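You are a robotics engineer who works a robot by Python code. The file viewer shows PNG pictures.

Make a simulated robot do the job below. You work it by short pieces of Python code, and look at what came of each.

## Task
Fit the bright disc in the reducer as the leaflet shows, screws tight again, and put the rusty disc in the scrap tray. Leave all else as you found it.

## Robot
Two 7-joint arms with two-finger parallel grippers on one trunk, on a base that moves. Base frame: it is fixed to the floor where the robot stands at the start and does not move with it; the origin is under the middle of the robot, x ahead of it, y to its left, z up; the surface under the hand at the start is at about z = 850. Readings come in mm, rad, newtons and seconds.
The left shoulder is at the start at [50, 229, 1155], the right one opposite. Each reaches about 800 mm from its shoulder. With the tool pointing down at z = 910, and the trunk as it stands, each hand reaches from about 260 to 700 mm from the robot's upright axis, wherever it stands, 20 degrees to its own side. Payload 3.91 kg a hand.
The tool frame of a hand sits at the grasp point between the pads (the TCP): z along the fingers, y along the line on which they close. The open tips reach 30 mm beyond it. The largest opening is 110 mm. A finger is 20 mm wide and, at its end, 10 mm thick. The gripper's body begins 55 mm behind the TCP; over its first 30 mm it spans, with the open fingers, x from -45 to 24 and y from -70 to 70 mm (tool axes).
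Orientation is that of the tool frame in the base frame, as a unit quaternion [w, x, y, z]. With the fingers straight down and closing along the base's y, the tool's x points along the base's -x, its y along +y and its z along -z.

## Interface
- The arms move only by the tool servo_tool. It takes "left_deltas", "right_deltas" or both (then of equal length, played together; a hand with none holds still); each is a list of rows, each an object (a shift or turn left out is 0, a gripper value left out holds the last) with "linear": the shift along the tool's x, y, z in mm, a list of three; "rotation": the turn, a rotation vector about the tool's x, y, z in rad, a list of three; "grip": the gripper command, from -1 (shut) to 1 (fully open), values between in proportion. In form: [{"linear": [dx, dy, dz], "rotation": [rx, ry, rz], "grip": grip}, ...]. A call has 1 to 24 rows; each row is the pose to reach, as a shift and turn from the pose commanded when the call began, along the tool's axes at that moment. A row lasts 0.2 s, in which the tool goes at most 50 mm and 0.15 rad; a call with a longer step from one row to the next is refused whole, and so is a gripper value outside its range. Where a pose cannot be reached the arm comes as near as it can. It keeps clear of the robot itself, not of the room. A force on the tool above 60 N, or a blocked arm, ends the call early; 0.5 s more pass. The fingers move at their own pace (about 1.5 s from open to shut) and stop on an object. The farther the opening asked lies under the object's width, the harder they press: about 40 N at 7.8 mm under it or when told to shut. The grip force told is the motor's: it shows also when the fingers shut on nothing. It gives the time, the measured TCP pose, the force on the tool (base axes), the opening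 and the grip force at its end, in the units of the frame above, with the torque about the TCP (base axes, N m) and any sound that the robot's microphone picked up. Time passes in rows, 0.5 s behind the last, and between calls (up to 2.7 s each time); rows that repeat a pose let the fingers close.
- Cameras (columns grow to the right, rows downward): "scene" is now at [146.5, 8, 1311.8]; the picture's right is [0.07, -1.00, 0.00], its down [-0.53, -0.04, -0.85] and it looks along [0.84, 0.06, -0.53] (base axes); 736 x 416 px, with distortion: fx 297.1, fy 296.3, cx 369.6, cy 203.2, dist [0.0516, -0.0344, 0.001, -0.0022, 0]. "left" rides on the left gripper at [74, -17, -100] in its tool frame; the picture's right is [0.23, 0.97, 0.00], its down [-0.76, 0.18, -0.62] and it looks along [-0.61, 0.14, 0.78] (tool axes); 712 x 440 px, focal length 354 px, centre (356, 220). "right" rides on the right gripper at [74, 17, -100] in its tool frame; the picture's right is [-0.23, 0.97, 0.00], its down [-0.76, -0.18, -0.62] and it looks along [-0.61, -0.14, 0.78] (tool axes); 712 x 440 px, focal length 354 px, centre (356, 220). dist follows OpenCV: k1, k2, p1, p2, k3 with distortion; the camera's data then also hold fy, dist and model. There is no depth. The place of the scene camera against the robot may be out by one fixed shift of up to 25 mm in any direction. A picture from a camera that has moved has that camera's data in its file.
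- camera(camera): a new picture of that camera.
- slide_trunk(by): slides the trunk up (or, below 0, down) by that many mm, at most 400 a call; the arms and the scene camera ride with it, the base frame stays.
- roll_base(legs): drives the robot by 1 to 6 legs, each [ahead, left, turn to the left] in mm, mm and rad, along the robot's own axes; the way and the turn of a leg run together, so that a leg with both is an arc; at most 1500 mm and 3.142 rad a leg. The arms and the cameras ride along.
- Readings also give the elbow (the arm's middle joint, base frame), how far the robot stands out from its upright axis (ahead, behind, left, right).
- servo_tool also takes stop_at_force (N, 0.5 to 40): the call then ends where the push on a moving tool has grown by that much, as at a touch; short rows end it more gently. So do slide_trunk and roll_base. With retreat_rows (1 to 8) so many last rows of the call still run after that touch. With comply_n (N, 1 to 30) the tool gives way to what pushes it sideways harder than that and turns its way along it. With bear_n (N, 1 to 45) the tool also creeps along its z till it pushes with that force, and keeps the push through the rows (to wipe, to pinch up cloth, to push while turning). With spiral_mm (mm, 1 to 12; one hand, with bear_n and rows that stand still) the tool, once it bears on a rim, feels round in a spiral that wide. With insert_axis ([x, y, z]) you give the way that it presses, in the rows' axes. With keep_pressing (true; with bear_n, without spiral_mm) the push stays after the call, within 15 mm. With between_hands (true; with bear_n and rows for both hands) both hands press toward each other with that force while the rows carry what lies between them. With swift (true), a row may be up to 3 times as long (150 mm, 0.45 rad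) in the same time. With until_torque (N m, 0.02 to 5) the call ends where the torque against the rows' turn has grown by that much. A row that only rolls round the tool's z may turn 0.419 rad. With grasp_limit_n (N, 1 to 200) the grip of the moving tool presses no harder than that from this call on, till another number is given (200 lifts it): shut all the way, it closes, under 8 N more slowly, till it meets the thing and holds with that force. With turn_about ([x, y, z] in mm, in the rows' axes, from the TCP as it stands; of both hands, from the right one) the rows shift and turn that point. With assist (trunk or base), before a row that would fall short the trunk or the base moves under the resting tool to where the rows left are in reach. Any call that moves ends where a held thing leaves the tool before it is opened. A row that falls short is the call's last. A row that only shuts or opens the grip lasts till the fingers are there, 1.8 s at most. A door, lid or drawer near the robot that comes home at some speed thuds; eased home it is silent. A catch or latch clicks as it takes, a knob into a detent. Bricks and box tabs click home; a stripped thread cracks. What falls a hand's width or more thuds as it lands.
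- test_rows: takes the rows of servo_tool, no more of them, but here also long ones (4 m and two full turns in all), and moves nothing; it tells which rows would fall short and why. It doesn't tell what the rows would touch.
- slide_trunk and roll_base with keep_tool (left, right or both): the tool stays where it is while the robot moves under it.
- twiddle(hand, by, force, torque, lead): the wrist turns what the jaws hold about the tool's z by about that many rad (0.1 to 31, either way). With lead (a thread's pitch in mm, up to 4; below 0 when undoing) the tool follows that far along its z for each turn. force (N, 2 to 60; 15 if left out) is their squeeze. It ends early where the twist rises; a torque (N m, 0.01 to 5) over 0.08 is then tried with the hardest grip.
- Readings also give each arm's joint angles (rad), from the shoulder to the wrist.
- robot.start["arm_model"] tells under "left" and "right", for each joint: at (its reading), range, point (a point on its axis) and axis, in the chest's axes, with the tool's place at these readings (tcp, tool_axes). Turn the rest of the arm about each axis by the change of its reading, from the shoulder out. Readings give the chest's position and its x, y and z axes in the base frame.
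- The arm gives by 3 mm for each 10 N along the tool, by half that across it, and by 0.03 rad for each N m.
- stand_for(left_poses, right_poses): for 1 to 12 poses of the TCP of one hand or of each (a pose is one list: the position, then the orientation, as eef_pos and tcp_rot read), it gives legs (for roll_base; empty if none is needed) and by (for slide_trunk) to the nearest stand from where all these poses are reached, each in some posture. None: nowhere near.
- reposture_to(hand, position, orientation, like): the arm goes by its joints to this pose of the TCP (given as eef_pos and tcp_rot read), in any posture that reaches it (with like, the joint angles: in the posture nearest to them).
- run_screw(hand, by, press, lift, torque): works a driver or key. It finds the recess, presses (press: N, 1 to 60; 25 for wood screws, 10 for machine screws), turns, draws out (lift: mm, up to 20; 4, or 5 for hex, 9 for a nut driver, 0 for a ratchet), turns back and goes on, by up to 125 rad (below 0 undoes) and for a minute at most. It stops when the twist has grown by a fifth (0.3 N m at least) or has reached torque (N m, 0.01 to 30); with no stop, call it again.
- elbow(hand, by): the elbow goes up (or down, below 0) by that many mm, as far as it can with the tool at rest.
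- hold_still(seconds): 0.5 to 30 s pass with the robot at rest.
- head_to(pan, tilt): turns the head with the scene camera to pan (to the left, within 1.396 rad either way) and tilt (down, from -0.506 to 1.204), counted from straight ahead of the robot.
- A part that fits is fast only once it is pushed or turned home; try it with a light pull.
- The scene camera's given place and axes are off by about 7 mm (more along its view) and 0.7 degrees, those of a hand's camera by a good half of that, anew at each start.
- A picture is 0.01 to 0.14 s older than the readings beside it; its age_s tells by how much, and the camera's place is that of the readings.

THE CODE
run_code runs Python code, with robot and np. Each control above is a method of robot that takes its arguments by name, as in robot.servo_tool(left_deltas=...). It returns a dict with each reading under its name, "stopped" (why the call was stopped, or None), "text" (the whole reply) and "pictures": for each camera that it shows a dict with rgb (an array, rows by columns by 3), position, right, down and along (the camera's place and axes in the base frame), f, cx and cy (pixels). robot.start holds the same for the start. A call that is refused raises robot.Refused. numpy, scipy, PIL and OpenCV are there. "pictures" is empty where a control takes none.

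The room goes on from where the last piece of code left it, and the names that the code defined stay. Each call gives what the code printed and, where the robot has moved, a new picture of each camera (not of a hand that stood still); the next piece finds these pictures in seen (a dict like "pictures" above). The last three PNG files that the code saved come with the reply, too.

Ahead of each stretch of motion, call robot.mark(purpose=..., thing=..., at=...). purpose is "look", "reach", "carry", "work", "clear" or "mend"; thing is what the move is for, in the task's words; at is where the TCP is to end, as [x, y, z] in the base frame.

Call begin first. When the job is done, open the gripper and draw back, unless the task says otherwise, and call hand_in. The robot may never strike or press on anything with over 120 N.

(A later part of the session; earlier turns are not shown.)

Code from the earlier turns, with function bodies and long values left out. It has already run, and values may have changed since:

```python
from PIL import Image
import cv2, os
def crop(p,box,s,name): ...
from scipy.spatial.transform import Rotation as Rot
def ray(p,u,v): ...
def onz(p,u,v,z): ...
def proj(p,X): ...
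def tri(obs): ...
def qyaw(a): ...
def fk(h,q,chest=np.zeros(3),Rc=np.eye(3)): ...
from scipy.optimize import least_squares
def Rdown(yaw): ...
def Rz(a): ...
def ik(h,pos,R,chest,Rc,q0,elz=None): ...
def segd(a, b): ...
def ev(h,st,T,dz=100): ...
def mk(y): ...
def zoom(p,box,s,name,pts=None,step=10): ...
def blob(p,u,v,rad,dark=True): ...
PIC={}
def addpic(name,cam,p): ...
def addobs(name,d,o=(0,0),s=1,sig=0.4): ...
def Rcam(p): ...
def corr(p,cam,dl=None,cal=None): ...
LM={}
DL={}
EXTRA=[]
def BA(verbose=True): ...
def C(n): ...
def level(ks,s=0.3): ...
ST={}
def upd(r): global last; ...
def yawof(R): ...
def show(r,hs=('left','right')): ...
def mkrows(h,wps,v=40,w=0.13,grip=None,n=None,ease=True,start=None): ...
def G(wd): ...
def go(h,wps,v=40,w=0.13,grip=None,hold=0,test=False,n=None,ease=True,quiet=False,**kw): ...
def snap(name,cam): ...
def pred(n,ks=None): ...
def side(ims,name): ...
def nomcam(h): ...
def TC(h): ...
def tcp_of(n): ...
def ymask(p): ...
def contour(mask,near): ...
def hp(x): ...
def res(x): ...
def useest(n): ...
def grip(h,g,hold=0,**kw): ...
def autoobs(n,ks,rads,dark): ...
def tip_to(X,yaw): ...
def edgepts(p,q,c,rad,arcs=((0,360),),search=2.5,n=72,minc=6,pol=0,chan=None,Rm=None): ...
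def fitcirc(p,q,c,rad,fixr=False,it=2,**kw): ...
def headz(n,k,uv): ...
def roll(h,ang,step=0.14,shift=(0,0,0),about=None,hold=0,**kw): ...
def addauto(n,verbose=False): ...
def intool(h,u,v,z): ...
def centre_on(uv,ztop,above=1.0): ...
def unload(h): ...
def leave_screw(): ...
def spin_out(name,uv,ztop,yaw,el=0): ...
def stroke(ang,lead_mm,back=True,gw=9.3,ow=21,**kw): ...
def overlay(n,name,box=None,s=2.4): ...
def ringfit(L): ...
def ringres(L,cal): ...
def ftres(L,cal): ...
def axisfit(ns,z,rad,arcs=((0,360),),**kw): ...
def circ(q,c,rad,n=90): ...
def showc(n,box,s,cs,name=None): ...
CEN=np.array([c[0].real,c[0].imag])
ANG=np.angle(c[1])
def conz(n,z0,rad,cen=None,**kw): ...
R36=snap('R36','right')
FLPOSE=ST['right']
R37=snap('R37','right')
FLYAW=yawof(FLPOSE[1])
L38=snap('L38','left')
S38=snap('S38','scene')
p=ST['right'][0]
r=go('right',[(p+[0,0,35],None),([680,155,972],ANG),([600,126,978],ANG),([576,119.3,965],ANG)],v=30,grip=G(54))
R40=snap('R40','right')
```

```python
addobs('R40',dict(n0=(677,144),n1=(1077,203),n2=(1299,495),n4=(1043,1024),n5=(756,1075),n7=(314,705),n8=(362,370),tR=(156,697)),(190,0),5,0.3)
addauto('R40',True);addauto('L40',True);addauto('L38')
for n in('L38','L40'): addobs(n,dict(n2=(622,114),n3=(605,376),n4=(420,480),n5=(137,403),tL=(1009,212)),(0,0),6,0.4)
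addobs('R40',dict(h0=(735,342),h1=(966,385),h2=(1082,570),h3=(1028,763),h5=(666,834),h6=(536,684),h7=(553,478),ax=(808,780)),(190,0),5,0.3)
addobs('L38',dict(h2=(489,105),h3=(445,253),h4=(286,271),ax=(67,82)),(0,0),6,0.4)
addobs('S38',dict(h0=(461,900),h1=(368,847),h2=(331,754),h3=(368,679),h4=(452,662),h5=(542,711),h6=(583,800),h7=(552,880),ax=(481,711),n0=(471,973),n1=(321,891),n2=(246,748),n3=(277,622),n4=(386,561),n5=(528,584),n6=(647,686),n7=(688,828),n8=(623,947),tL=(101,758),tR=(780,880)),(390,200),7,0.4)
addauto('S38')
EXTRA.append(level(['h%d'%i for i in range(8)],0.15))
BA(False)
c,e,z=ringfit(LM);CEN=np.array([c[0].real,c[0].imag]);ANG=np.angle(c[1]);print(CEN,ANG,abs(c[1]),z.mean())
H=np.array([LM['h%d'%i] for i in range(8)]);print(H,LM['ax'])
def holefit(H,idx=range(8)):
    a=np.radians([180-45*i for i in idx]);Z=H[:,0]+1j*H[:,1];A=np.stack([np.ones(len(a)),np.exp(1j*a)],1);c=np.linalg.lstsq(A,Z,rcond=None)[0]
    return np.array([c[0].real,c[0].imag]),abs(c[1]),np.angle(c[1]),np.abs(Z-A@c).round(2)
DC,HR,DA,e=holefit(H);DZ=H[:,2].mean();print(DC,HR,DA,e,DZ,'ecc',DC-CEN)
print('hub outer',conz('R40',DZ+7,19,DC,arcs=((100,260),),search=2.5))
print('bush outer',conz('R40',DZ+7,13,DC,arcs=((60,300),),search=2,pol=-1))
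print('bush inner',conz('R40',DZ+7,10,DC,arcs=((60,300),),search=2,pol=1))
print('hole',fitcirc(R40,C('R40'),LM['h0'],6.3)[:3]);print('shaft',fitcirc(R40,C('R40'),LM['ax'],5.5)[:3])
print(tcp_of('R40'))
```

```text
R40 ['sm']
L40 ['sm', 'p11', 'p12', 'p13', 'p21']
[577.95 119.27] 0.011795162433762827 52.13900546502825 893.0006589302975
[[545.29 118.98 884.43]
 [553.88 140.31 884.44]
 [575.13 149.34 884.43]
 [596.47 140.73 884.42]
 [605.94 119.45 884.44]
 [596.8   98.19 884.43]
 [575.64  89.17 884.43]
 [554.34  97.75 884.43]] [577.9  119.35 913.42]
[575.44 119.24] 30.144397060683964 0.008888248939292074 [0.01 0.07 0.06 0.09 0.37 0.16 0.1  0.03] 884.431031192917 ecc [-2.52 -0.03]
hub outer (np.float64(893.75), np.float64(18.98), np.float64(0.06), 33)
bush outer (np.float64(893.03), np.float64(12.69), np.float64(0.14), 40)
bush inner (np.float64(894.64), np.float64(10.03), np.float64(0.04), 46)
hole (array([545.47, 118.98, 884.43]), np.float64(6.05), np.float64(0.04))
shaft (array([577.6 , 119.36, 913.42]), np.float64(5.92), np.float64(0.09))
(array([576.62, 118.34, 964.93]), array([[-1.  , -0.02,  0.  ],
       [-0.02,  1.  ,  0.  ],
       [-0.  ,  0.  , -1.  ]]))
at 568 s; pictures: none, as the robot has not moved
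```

```python
ST['right']=tcp_of('R40')
r=go('right',[([*DC,918],ANG)],v=16,grip=G(50))
r=grip('right',-1)
R41=snap('R41','right');DPOSE=ST['right']
robot.mark(purpose='carry',thing='rusty disc',at=[800,335,900])
r=upd(robot.servo_tool(right_deltas=[{'linear':[0,0,-d]} for d in(2,5,9,13,17,21,25,25)],stop_at_force=15));show(r,('right',))
R42=snap('R42','right');L42=snap('L42','left');side([zoom(P_,(220,20,480,280),3.2,None,step=20) for P_ in(R41,R42)],'a.png');zoom(L42,(0,0,160,130),7,'b.png')
```

```text
t 569.1 stopped None
right [574.5 119.2 916.8] yaw 0.016 z [-2. -2.] F [-0.1, 0.1, 0.3] M [0.01, 0.0, 0.02] w 50.5 g 0.0 
   q [1.667, 0.674, -2.203, 2.098, -1.808, 1.044, -1.496] elb [581.1, -135.8, 1262.8]
  > right joints allow a turn about the tool's z of: [4.538, -1.571]
t 569.9 stopped None
right [574.4 119.2 916.8] yaw 0.008 z [-2. -2.] F [-0.2, -0.1, -0.4] M [-0.03, 0.0, 0.0] w 37.6 g 40.2 
   q [1.667, 0.674, -2.203, 2.098, -1.808, 1.044, -1.487] elb [581.1, -135.8, 1262.8]
  > right joints allow a turn about the tool's z of: [4.538, -1.571]
t 571.7 stopped None
right [574.9 119.6 944.3] yaw 0.008 z [-4. -2.] F [-0.5, -0.9, -3.6] M [0.03, 0.01, -0.03] w 37.3 g 39.8 
   q [1.728, 0.691, -2.189, 2.135, -1.749, 1.073, -1.501] elb [575.4, -144.2, 1277.3]
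  > right joints allow a turn about the tool's z of: [4.538, -1.396]
at 572 s; pictures: scene, right, a.png, b.png
```

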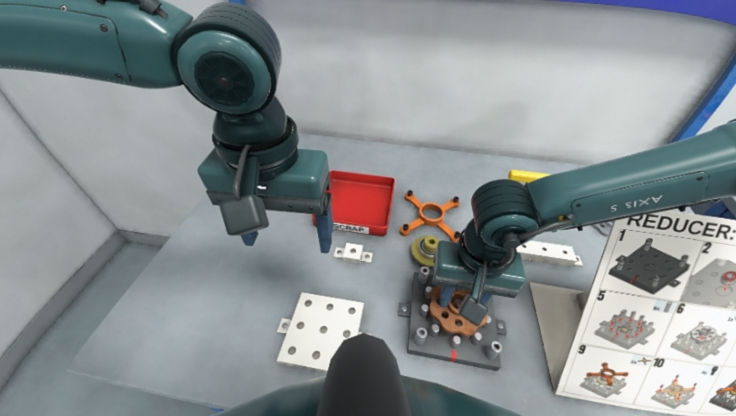

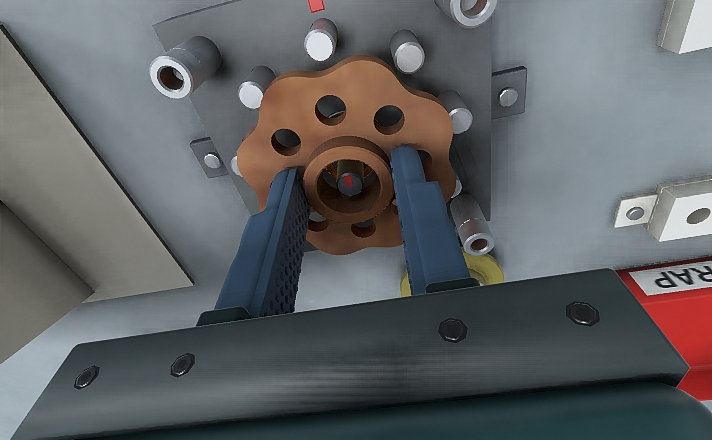

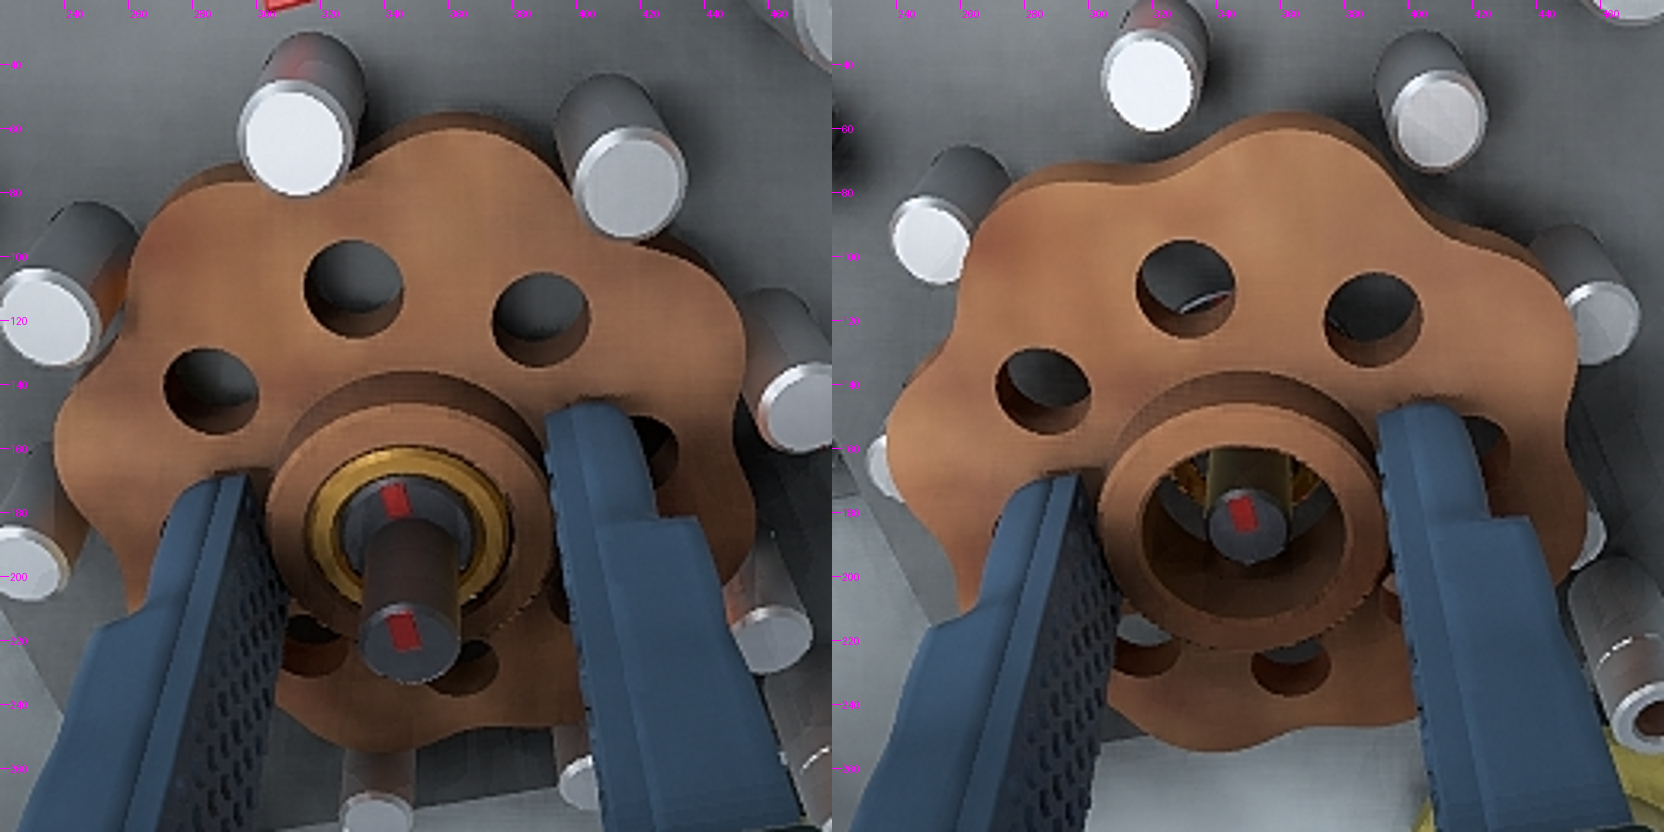

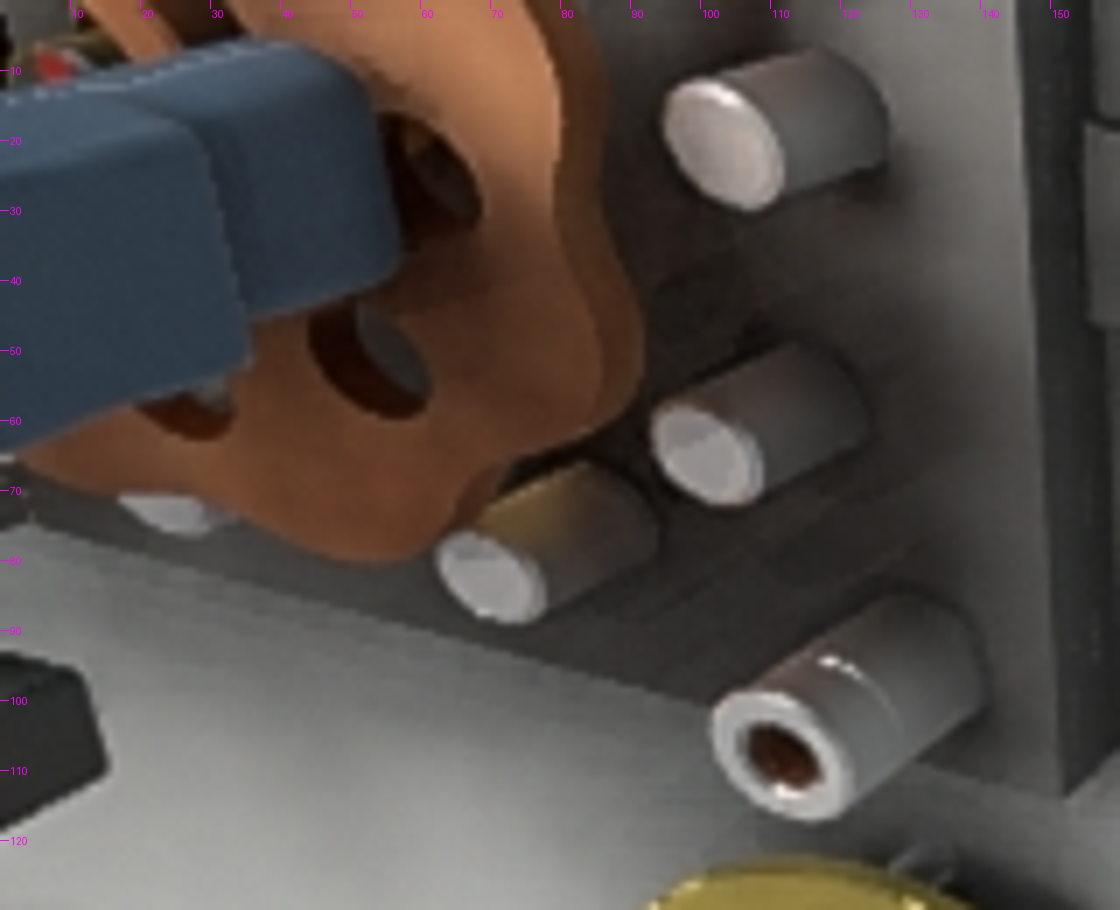

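```python
def ortho(n,c,half,z,res=0.25,name=None):
    q=C(n);g=np.arange(-half,half,res)+res/2
    X,Y=np.meshgrid(c[0]-g,c[1]-g,indexing='ij')
    uv=proj(q,np.stack([X.ravel(),Y.ravel(),0*X.ravel()+z],1)).reshape(*X.shape,2).astype(np.float32)
    im=Image.fromarray(cv2.remap(PIC[n][1]['rgb'],uv[...,0]-.5,uv[...,1]-.5,cv2.INTER_CUBIC))
    if name: im.save(name)
    return im
side([ortho(n,(880,-250),60,859.5,0.22) for n in('R3','R18','R13')],'a.png')
qc=np.array(last['right_joint angles'])
for st in [(203,205,0.6,1255),(203,50,0.6,1270),(203,0,0.6,1270),(203,0,0.75,1270),(203,-40,0.6,1270)]:
    bx,by,hd,tz=st;print(st,np.array([bx,by,tz])+Rz(hd)@[50,-229,0])
    for nm,p,y in [('tray',[820,345,895],0.3),('disc',[880,-250,895],-0.8),('disc',[880,-250,895],-1.57),('up',[840,-150,1000],-0.8)]:
        for elz in(1400,):
            q0=qc.copy();q0[6]=-1.5-y
            q,e,pts=ik('right',np.array(p,float),Rdown(y),np.array([bx,by,tz]),Rz(hd),q0,elz=elz)
            print('  ',nm,round(e,1),q,pts[3].round(),round(segd(pts[1],pts[3])),round(segd(pts[3],pts[5])))
```

```text
(203, 205, 0.6, 1255) [ 373.57   44.23 1255.  ]
   tray 0.5 [ 1.64  0.27 -2.57  0.92 -0.79  0.9  -2.5 ] [ 663.  156. 1260.] 209 226
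   disc 2.4 [ 1.29  1.17 -2.57  0.38 -0.36  1.1  -2.8 ] [ 632. -120. 1203.] 84 71
   disc 2.4 [ 1.29  1.17 -2.57  0.38 -0.36  1.1  -2.03] [ 632. -120. 1203.] 84 71
   up 0.0 [-0.72  2.27 -0.6   1.3  -0.14  0.78 -2.65] [ 626.  -79. 1388.] 246 185
(203, 50, 0.6, 1270) [ 373.57 -110.77 1270.  ]
   tray 39.6 [ 1.32 -0.14 -2.35  0.14 -0.87  1.1  -2.59] [ 583.  101. 1181.] 146 148
   disc 0.3 [ 1.67  1.18 -2.57  0.98 -0.92  0.88 -2.19] [ 640. -270. 1266.] 146 115
   disc 0.3 [ 1.67  1.18 -2.57  0.98 -0.92  0.88 -1.42] [ 640. -270. 1266.] 146 115
   up 0.2 [ 2.15  1.31 -2.57  1.49 -1.38  1.16 -1.67] [ 612. -307. 1306.] 189 152
(203, 0, 0.6, 1270) [ 373.57 -160.77 1270.  ]
   tray 66.3 [ 1.31 -0.18 -2.09  0.14 -1.15  1.04 -2.52] [ 571.   62. 1182.] 125 125
   disc 0.2 [ 1.69  1.11 -2.57  1.06 -0.98  0.86 -2.04] [ 650. -303. 1271.] 151 122
   disc 0.2 [ 1.69  1.11 -2.57  1.06 -0.98  0.86 -1.27] [ 650. -303. 1271.] 151 122
   up 0.1 [ 2.1   1.17 -2.57  1.5  -1.31  1.1  -1.57] [ 633. -323. 1322.] 200 165
(203, 0, 0.75, 1270) [ 395.68 -133.47 1270.  ]
   tray 40.7 [ 1.31 -0.03 -2.1   0.14 -1.09  1.11 -2.53] [ 594.   88. 1180.] 130 133
   disc 0.1 [ 1.79  1.41 -2.57  1.17 -1.16  0.89 -2.  ] [ 649. -313. 1267.] 147 119
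   disc 0.1 [ 1.79  1.41 -2.57  1.17 -1.16  0.89 -1.23] [ 649. -313. 1267.] 147 119
   up 0.5 [ 2.3   1.55 -2.57  1.61 -1.56  1.3  -1.54] [ 625. -343. 1269.] 151 134
(203, -40, 0.6, 1270) [ 373.57 -200.77 1270.  ]
   tray 88.9 [ 1.31 -0.22 -2.07  0.13 -1.19  0.98 -2.48] [ 563.   30. 1183.] 113 110
   disc 0.2 [ 1.7   1.05 -2.57  1.1  -1.    0.85 -1.94] [ 658. -325. 1274.] 154 128
   disc 0.2 [ 1.7   1.05 -2.57  1.1  -1.    0.85 -1.17] [ 658. -325. 1274.] 154 128
   up 0.1 [ 2.06  1.05 -2.57  1.49 -1.25  1.05 -1.51] [ 648. -332. 1333.] 206 174
at 572 s; pictures: a.png
```

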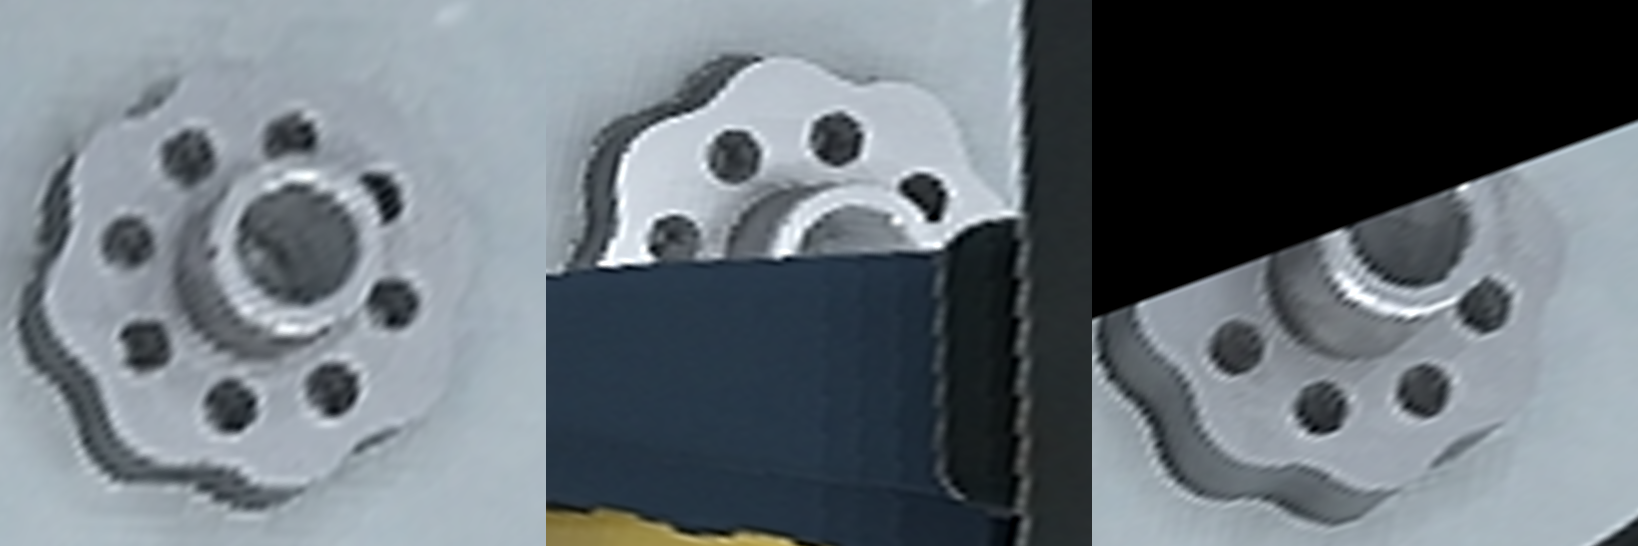

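```python
p=ST['right'][0]
robot.mark(purpose='carry',thing='rusty disc to the scrap tray',at=[812,338,893])
r=go('right',[(p+[0,0,28],None),([620,125,992],ANG)],v=22)
r=upd(robot.roll_base(legs=[[0,0,0.35]]));show(r,('right',));print(r['robot x, y, heading'])
wp=[([790,325,965],0.3),([812,338,940],0.3),([812,338,908],0.3)]
t=go('right',wp,v=32,test=True)
if 'every row' in t:
    r=go('right',wp,v=32)
    R43=snap('R43','right');S43=snap('S43','scene')
```

```text
t 573.3 stopped None
right [619.5 123.8 990. ] yaw 0.016 z [4. 0.] F [-0.4, 0.5, -3.5] M [0.04, 0.0, -0.01] w 37.3 g 39.8 
   q [1.812, 0.709, -2.101, 2.033, -1.571, 1.157, -1.684] elb [570.1, -147.5, 1304.8]
  > right joints allow a turn about the tool's z of: [4.712, -1.222]
t 574.9 stopped None
right [621.7 272.6 991.4] yaw 0.366 z [3.6 2.7] F [0.5, -0.5, -4.6] M [0.0, 0.02, 0.01] w 37.3 g 39.6 
   q [1.812, 0.709, -2.101, 2.032, -1.571, 1.157, -1.684] elb [673.5, 2.4, 1299.3]
[202.9, 200.8, 0.549]
10 every row is in reach
t 577.4 stopped None
right [813.3 338.4 907.3] yaw 0.305 z [-5.9 -0.9] F [-0.5, -0.9, -3.5] M [0.01, -0.04, 0.02] w 37.3 g 39.8 
   q [1.487, 0.384, -2.009, 0.948, -1.344, 1.148, -2.365] elb [667.4, 103.5, 1216.4]
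  > right joints allow a turn about the tool's z of: [5.411, -0.524]
at 577 s; pictures: scene, right, left
```

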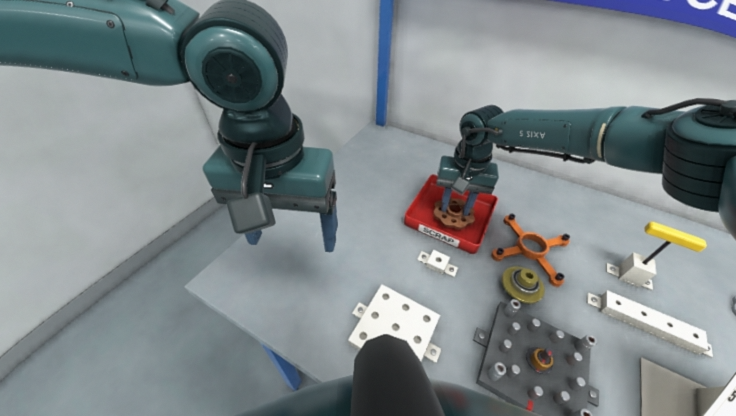

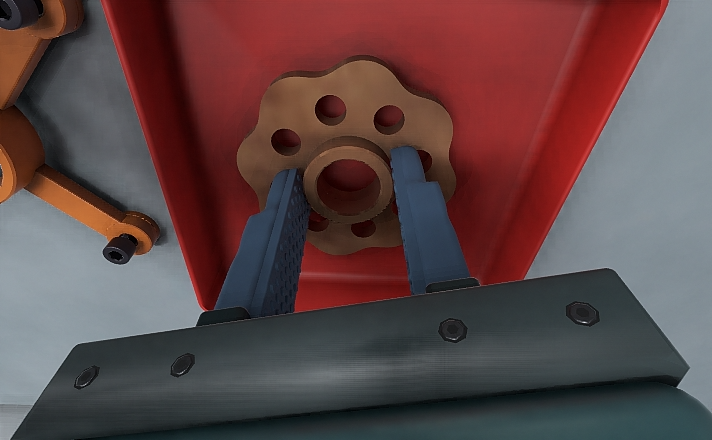

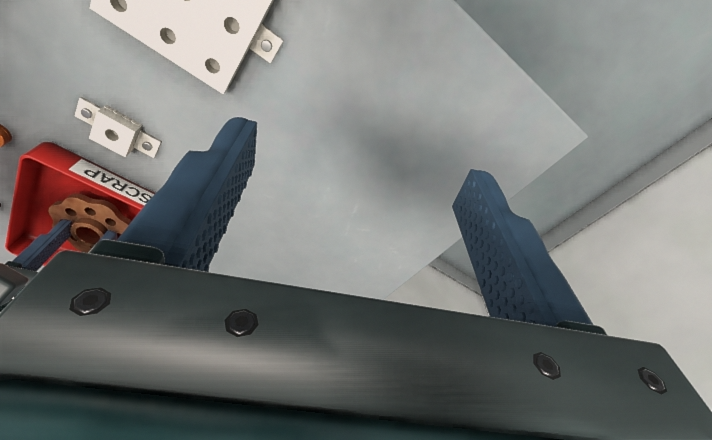

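```python
r=go('right',[([812,338,885],0.3)],v=3,ease=False,stop_at_force=4)
robot.mark(purpose='clear',thing='rusty disc',at=[815,250,1060])
r=grip('right',G(54));p=ST['right'][0]
r=go('right',[(p+[0,0,45],None),([820,280,1040],-0.2),([830,240,1075],-0.6)],v=35)
r=upd(robot.elbow(hand='right',by=80));show(r,('right',))
robot.mark(purpose='reach',thing='bright disc',at=[830,65,1075])
hd=last['robot x, y, heading'][2]
r=upd(robot.roll_base(legs=[[-175*np.sin(hd),-175*np.cos(hd),0]]));show(r);print(r['robot x, y, heading'],r['trunk travel left (down, up)'])
```

```text
t 579.2 stopped stopped in row 7 (right hand): the force on the tool changed by as much as was asked; the commanded pose now lies on the row's line, as far along as the tool got
right [810.7 337.5 894.3] yaw 0.295 z [4.  0.6] F [0.2, -0.5, -2.8] M [0.02, 0.0, -0.03] w 37.3 g 39.7 
   q [1.464, 0.375, -2.014, 0.935, -1.358, 1.124, -2.354] elb [665.4, 103.9, 1210.6]
  > right joints allow a turn about the tool's z of: [5.411, -0.524]
  > stopped in row 7 (right hand): the force on the tool changed by as much as was asked; the commanded pose now lies on the row's line, as far along as the tool got
t 579.9 stopped None
right [810.9 337.7 894.4] yaw 0.295 z [3.7 2.6] F [0.5, 1.1, 0.0] M [0.01, 0.0, 0.05] w 53.6 g 0.1 
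   q [1.463, 0.375, -2.012, 0.934, -1.356, 1.124, -2.354] elb [665.4, 103.9, 1210.6]
  > right joints allow a turn about the tool's z of: [5.411, -0.524]
t 582.4 stopped None
right [ 832.1  240.4 1075.9] yaw -0.595 z [-0.6 -1.9] F [0.1, 0.3, -0.8] M [0.0, -0.04, 0.01] w 53.6 g 0.0 
   q [1.874, 0.73, -2.033, 1.307, -1.283, 1.391, -1.496] elb [665.9, -8.4, 1315.0]
  > right joints allow a turn about the tool's z of: [4.538, -1.396]
t 583.6 stopped None
right [ 832.3  240.6 1075.8] yaw -0.595 z [ 0.7 -4.4] F [-0.3, 0.4, -0.1] M [0.0, -0.03, -0.01] w 53.6 g 0.1 
   q [2.115, 0.564, -2.522, 1.307, -0.911, 1.157, -1.621] elb [649.4, 25.9, 1375.3]
  > right hand out of reach, approached as far as the arm can: row 1
t 585.9 stopped None
left [ 454.6  295.1 1102.2] yaw 0.423 z [ 0.4 -2. ] F [0.0, -0.5, -0.7] M [-0.01, -0.03, 0.03] w 84.0 g 0.1 
   q [-1.157, 2.562, 1.276, 2.117, 1.84, -1.346, 1.33] elb [259.0, 514.6, 1353.6]
right [ 829.9   66.6 1075.6] yaw -0.595 z [-0.6 -1.9] F [0.5, -0.8, 0.8] M [0.04, 0.0, 0.02] w 53.6 g 0.2 
   q [2.114, 0.565, -2.52, 1.307, -0.913, 1.159, -1.62] elb [646.9, -148.3, 1373.6]
[202.5, 30.9, 0.549] [-471.0, 32.0]
at 586 s; pictures: scene, right, left
```

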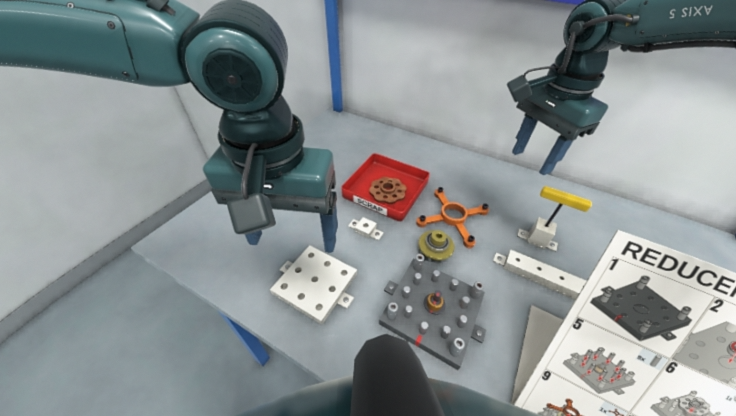

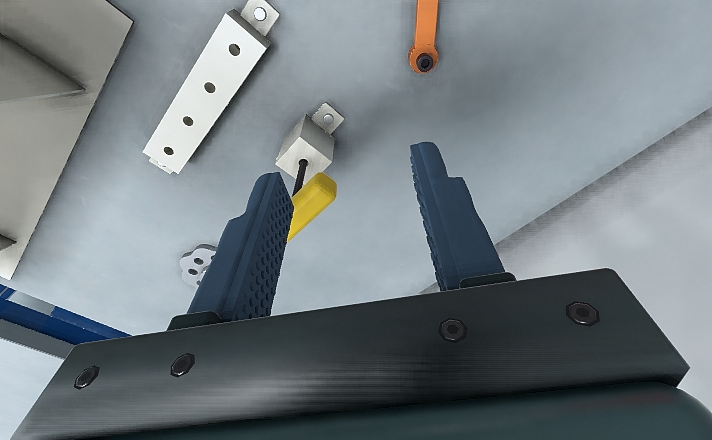

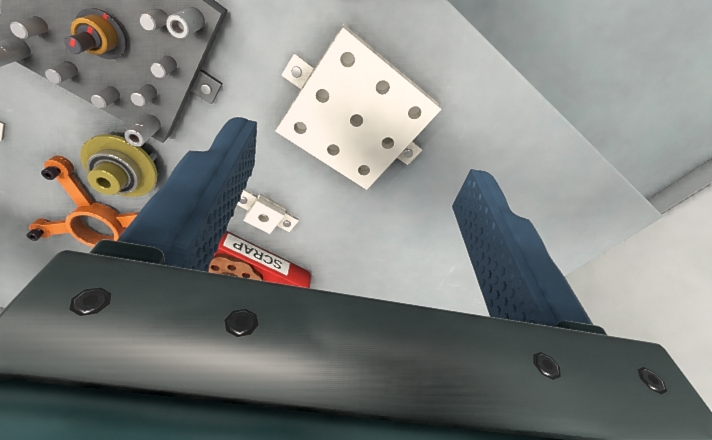

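```python
L44=snap('L44','left');S44=snap('S44','scene');R44=snap('R44','right')
NDY=np.radians(-57.5)
wp=[([865,-110,1065],-0.85),([880,-235,1020],NDY),([880,-247,985],NDY),([880,-247,950],NDY)]
t=go('right',wp,v=35,grip=G(52),test=True)
if 'every row' in t:
    r=go('right',wp,v=35,grip=G(52))
    R45=snap('R45','right');zoom(R45,(220,0,480,230),6,'a.png',step=20)
```

```text
13 every row is in reach
t 589.0 stopped None
right [ 881.7 -247.4  949.6] yaw -1.006 z [-2.7 -0.8] F [-0.7, -0.1, 0.1] M [0.0, -0.02, 0.0] w 51.4 g 0.2 
   q [1.689, 1.251, -2.147, 1.114, -1.318, 1.176, -1.789] elb [610.0, -323.5, 1248.2]
  > right joints allow a turn about the tool's z of: [4.712, -1.222]
at 589 s; pictures: scene, right, a.png
```

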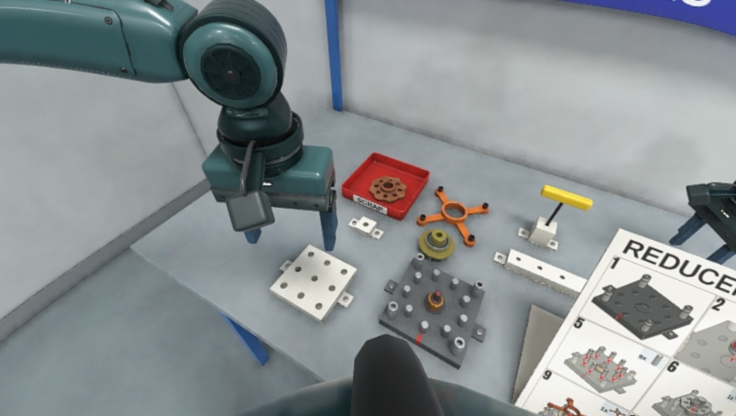

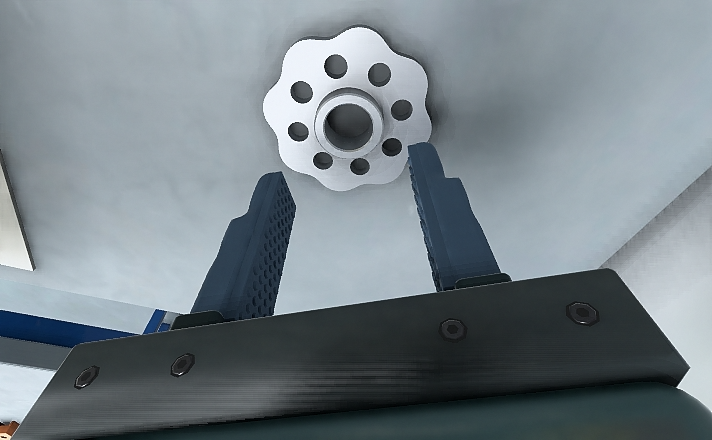

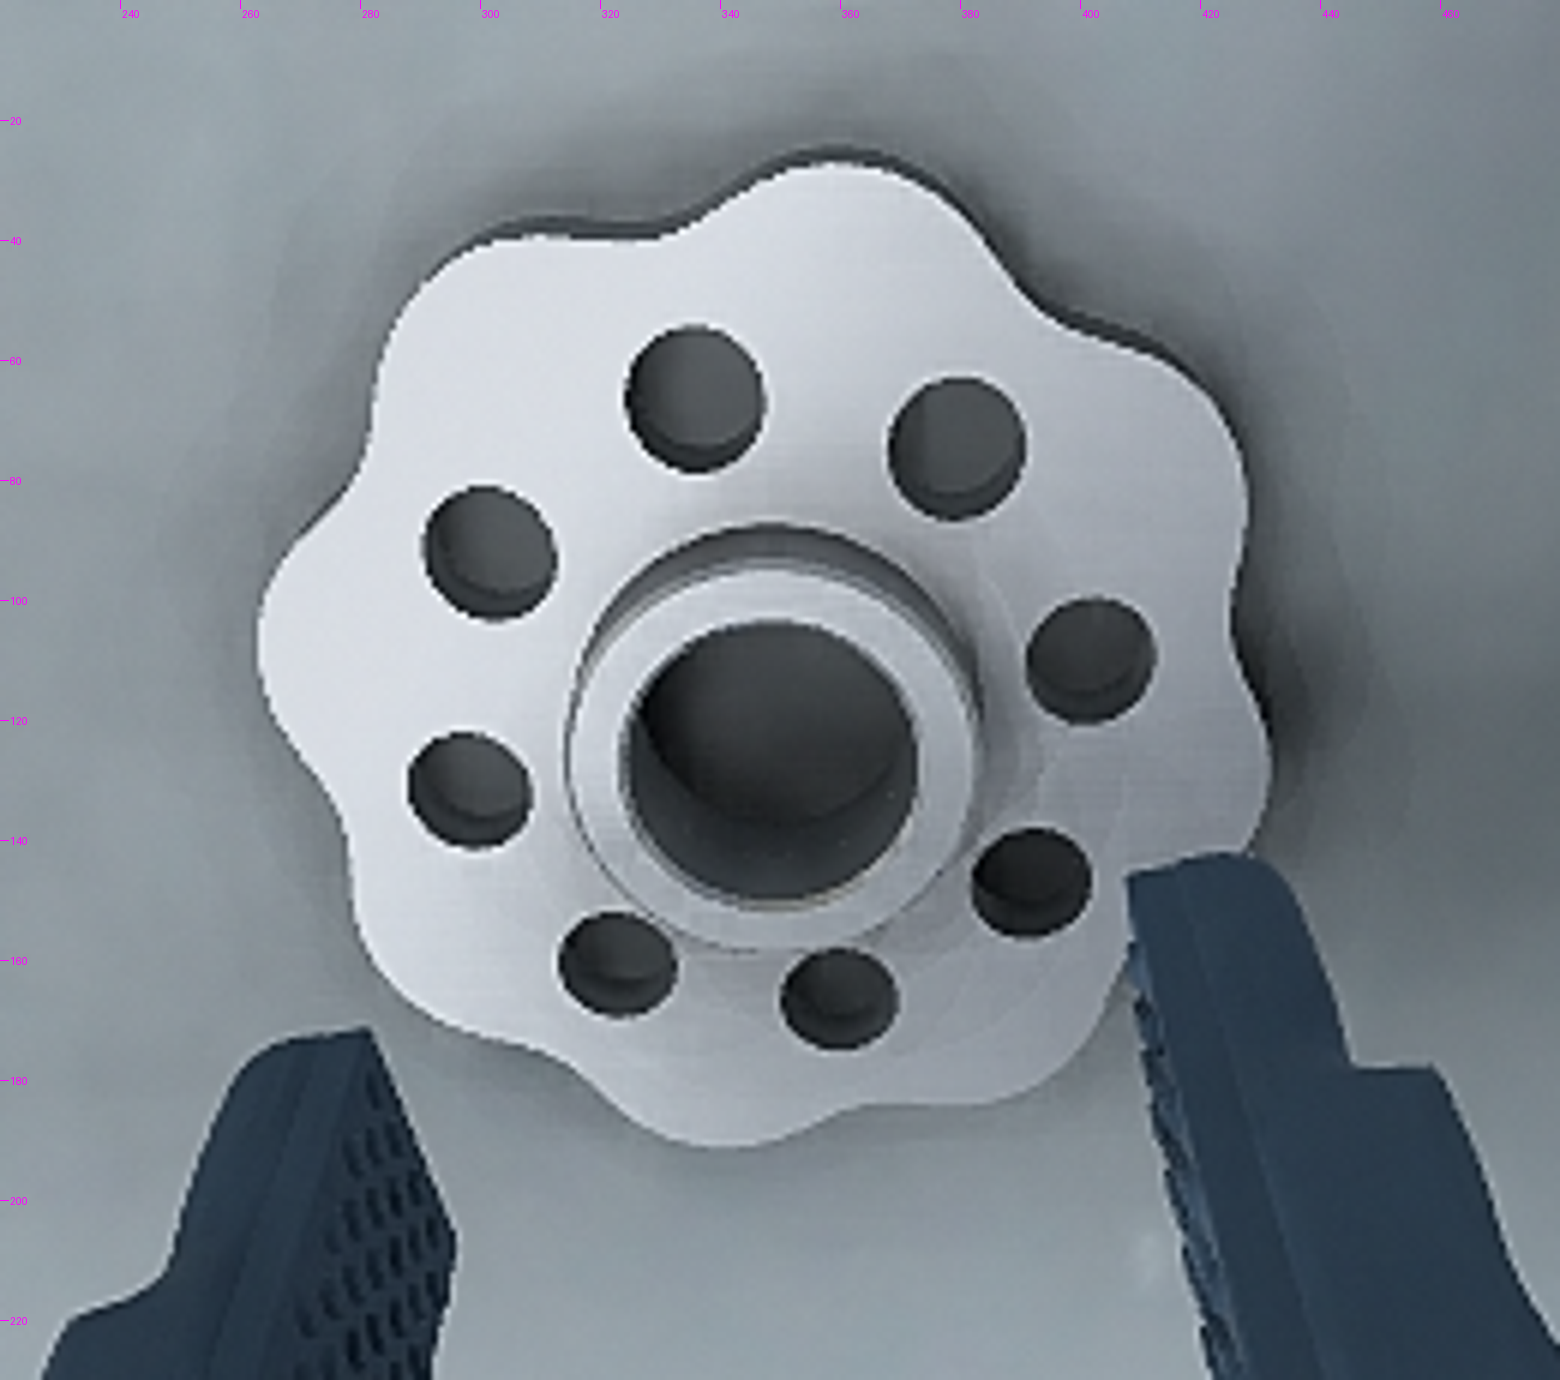

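```python
def disc_in_tool(p,approx,tilt=False):
    q=TC('right');x=np.array([0,0,approx,0,0,0.])
    def model(x,idx):
        Rm=Rot.from_rotvec([x[4],x[5],0]).as_matrix()@Rz(x[3]);a=np.radians(45*np.array(idx))
        return (30.1*np.stack([np.cos(a),np.sin(a),0*a],1))@Rm.T+x[:3],Rm
    return q,x,model
def fitdisc(p,idx,x0,tilt=False,search=3):
    q,_,model=disc_in_tool(p,0);x=np.array(x0,float)
    for it in range(3):
        Hs,Rm=model(x,idx);Es=[edgepts(p,q,h,6.05,search=search,pol=1,n=36,Rm=Rm,minc=8) for h in Hs];search=1.5
        def res(y):
            xx=np.r_[y[:4],(y[5:7] if tilt else x[4:6])];Hs,Rm=model(xx,idx);out=[]
            for h,E in zip(Hs,Es):
                for u,v in E:
                    o,d=ray(q,u,v);X=o+d*((h-o)@Rm[:,2])/(d@Rm[:,2]);out.append(np.linalg.norm(X-h)-y[4])
            return np.array(out)
        s=least_squares(res,np.r_[x[:4],6.05,x[4:6]] if tilt else np.r_[x[:4],6.05],loss='cauchy',f_scale=.15)
        x=np.r_[s.x[:4],s.x[5:7] if tilt else x[4:6]]
    print('disc in tool',x[:3],'rot/tilt mrad',x[3:]*1000,'r',s.x[4].round(2),'res',np.median(abs(s.fun)).round(3),sum(map(len,Es)))
    return x
xo=fitdisc(R41,[0,1,7],[0,0,32.8,0,0,0]);xo=fitdisc(R42,[0,1,7],[0,0,32.8,0,0,0])
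xn=fitdisc(R45,range(8),[0,-1,90,0,0,0],True)
p,R=ST['right'];X=p+R@xn[:3];Rd=R@Rot.from_rotvec([xn[4],xn[5],0]).as_matrix()@Rz(xn[3]);print(X,yawof(Rd),Rd[:,2]*1000)
```

```text
disc in tool [-0.71 -0.02 32.84] rot/tilt mrad [-2.83  0.    0.  ] r 6.06 res 0.032 108
disc in tool [-0.7  -0.03 32.8 ] rot/tilt mrad [-2.7  0.   0. ] r 6.06 res 0.033 108
disc in tool [-0.58 -0.77 92.17] rot/tilt mrad [ 6.66 -1.13 -1.71] r 6.03 res 0.05 288
[ 881.11 -248.38  857.43] -1.0126943485738533 [   -0.84    -1.63 -1000.  ]
at 589 s; pictures: none, as the robot has not moved
```

```python
p0,R0=ST['right']
r=upd(robot.elbow(hand='right',by=30));ST['right']=(p0,R0)
r=go('right',[(p0+R0@[-0.6,-0.8,59.0],R0@Rz(0.007))],v=16,grip=G(50))
r=grip('right',-1)
R46=snap('R46','right');xg=fitdisc(R46,[0,1,7],[0,0,33,0,0,0])
```

```text
t 591.6 stopped None
right [ 878.8 -247.8  891.3] yaw -1.008 z [1.  1.8] F [-0.6, -1.9, 0.3] M [-0.02, 0.01, 0.01] w 50.4 g 0.1 
   q [1.538, 1.168, -2.203, 1.014, -1.19, 1.012, -1.841] elb [624.7, -304.2, 1234.0]
  > right joints allow a turn about the tool's z of: [4.887, -1.047]
t 592.1 stopped None
right [ 878.8 -247.9  891.6] yaw -1.008 z [2.7 0.8] F [0.5, 0.0, 0.4] M [0.07, 0.09, 0.03] w 36.4 g 40.1 
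   q [1.538, 1.168, -2.204, 1.014, -1.19, 1.011, -1.841] elb [624.7, -304.2, 1234.0]
  > right joints allow a turn about the tool's z of: [4.887, -1.047]
disc in tool [-0.86 -0.05 33.62] rot/tilt mrad [-0.19  0.    0.  ] r 6.04 res 0.039 108
at 592 s; pictures: scene, right
```

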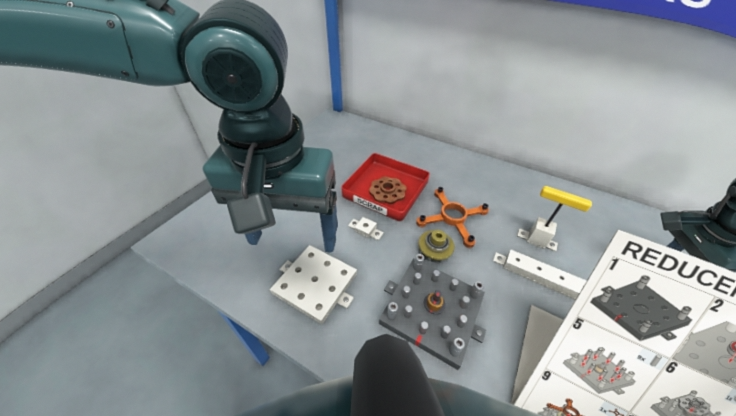

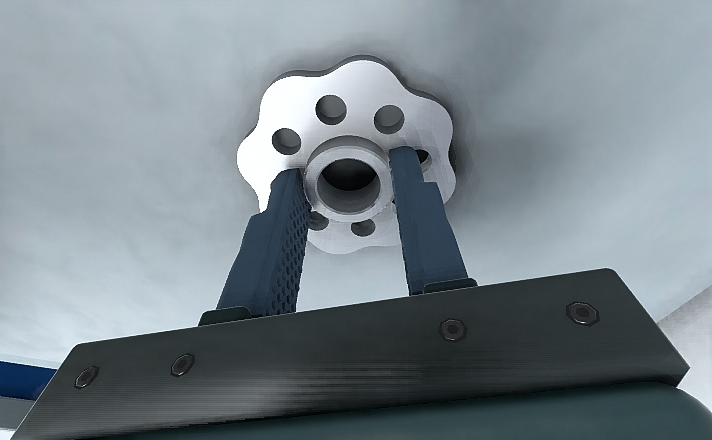

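```python
robot.mark(purpose='carry',thing='bright disc',at=[*DC,918])
p=ST['right'][0]
wp=[(p+[0,0,50],None),([875,-215,1040],NDY),([850,-80,1085],-0.7),([770,130,1075],-0.1)]
t=go('right',wp,v=35,test=True)
if 'every row' in t:
    r=go('right',wp,v=35)
    x,y,hd=last['robot x, y, heading'];tn=0.2-hd;d=Rz(-(hd+tn/2))[:2,:2]@np.array([203-x,207-y])
    r=upd(robot.roll_base(legs=[[d[0],d[1],tn]]));show(r,('right',));print(r['robot x, y, heading'],r['chest position'])
```

```text
17 every row is in reach
t 595.9 stopped None
right [ 772.4  129.8 1074.1] yaw -0.104 z [-5.9  2.3] F [-0.1, -0.3, -3.5] M [-0.03, -0.02, -0.01] w 36.4 g 40.0 
   q [1.831, 0.635, -1.927, 1.424, -1.328, 1.407, -1.756] elb [671.5, -146.5, 1309.9]
  > right joints allow a turn about the tool's z of: [4.887, -1.222]
t 597.9 stopped None
right [ 772.2  106.  1073.3] yaw -0.452 z [-5.4  3.3] F [0.5, -0.2, -3.0] M [0.0, 0.0, -0.04] w 36.4 g 40.0 
   q [1.829, 0.634, -1.927, 1.421, -1.326, 1.408, -1.758] elb [577.4, -119.7, 1309.8]
[204.7, 208.1, 0.201] [202.8, 207.4, 1249.1]
at 598 s; pictures: scene, right, left
```

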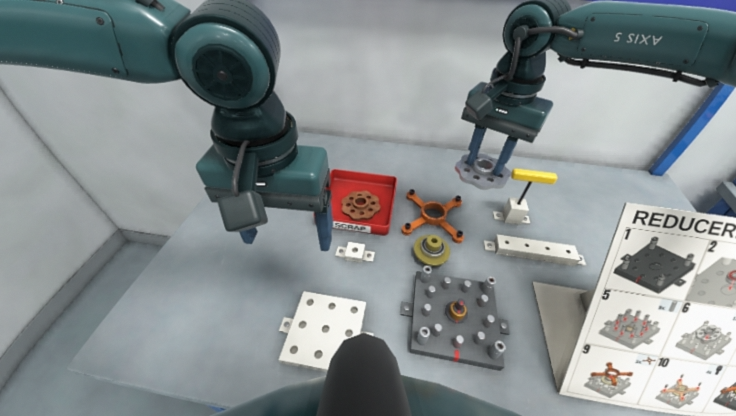

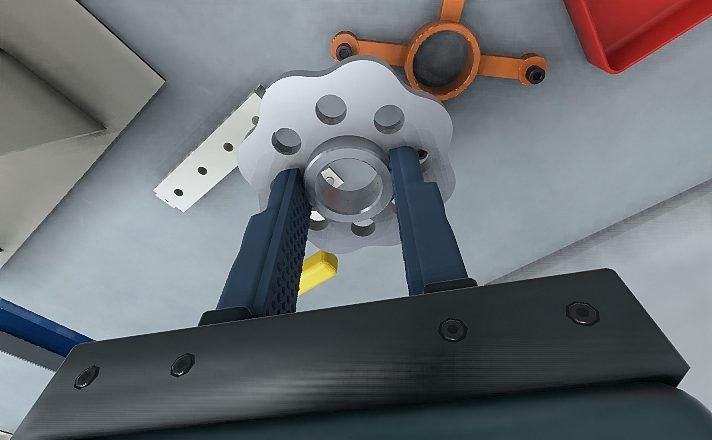

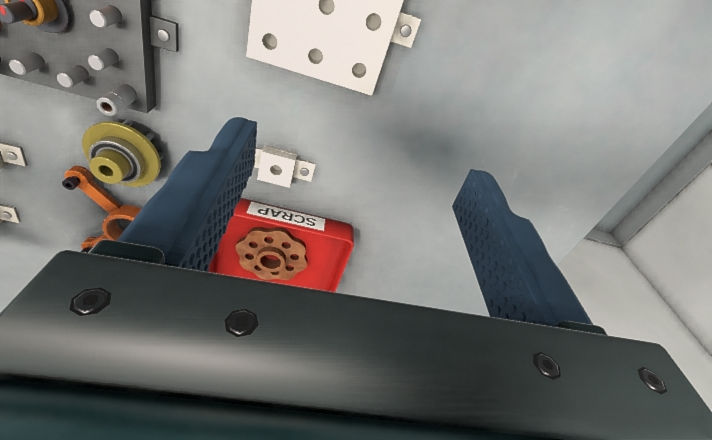

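```python
r=go('right',[([680,125,1020],-0.1),([590,120,985],ANG),([574.6,119.2,972],ANG),([574.6,119.2,958],ANG)],v=32)
R47=snap('R47','right');L47=snap('L47','left')
def pinpos(i): 
    a=np.radians(180-40*i)+ANG;return np.r_[CEN+52.14*np.array([np.cos(a),np.sin(a)]),893.0]
POST={k:np.r_[LM['s'+k][:2],903.5] for k in('FL','FR','BL','BR')}
def pnp(n,circles,prior=(1.2,2.0),show_=None,search=4.5):
    """circles: (centre, radius, polarity); refines the picture's pose"""
    cam,p=PIC[n];dl=np.array(DL.get(n,np.zeros(6)),float)
    for it,se in enumerate((search,2,1.3)):
        q=corr(p,cam,dl);Es=[edgepts(p,q,c,rd,search=se,pol=pl,n=32,minc=10) for c,rd,pl in circles]
        def res(x):
            q=corr(p,cam,x[:6]);out=[]
            for (c,rd,pl),E in zip(circles,Es):
                if len(E): out+= [(np.linalg.norm(onz(q,u,v,c[2])-c)-rd-x[6])/0.3 for u,v in E]
            return np.r_[out,x[:3]/prior[0],x[3:6]/prior[1],x[6]/0.2]
        s=least_squares(res,np.r_[dl,0],loss='cauchy',f_scale=1.0);dl=s.x[:6]
    DL[n]=dl;print(n,'dl',dl,'dr',s.x[6].round(2),'res',(np.median(abs(s.fun))*.3).round(2),[len(E) for E in Es])
    if show_: zoom(p,(130,0,540,280),3.8,show_,np.vstack([E for E in Es if len(E)]+[circ(C(n),c,0.01,1) for c,_,_ in circles]),step=20)
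    return tcp_of(n)
for i in (0,1,2,7,8): print(i,fitcirc(R40,C('R40'),pinpos(i),5.0,search=1.5,pol=-1)[:3],pinpos(i))
print(fitcirc(R40,C('R40'),POST['FR'],5.0,search=3,pol=1)[:3],fitcirc(R40,C('R40'),POST['FR'],7.6,search=2,pol=-1)[:3],POST['FR'])
overlay('R47','a.png',(130,0,540,280),3.8)
```

```text
t 600.0 stopped None
right [575.1 117.6 958.2] yaw 0.010 z [ 4. -2.] F [0.3, -0.4, -3.6] M [0.02, -0.01, 0.03] w 36.4 g 39.9 
   q [1.696, 0.759, -2.082, 2.175, -1.747, 1.173, -1.522] elb [568.2, -154.5, 1265.7]
  > right joints allow a turn about the tool's z of: [4.538, -1.396]
0 (array([525.99, 118.67, 893.  ]), np.float64(5.13), np.float64(0.06)) [525.82 118.66 893.  ]
1 (array([537.88, 152.45, 893.  ]), np.float64(5.04), np.float64(0.04)) [537.62 152.31 893.  ]
2 (array([568.79, 170.8 , 893.  ]), np.float64(5.09), np.float64(0.05)) [568.29 170.51 893.  ]
7 (array([569.83,  67.59, 893.  ]), np.float64(5.08), np.float64(0.04)) [569.5   67.82 893.  ]
8 (array([538.62,  85.18, 893.  ]), np.float64(5.09), np.float64(0.06)) [538.41  85.29 893.  ]
(array([522.89,  61.55, 903.5 ]), np.float64(5.02), np.float64(0.04)) (array([522.4 ,  61.87, 903.5 ]), np.float64(7.73), np.float64(0.09)) [522.52  62.47 903.5 ]
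at 600 s; pictures: scene, right, a.png
```

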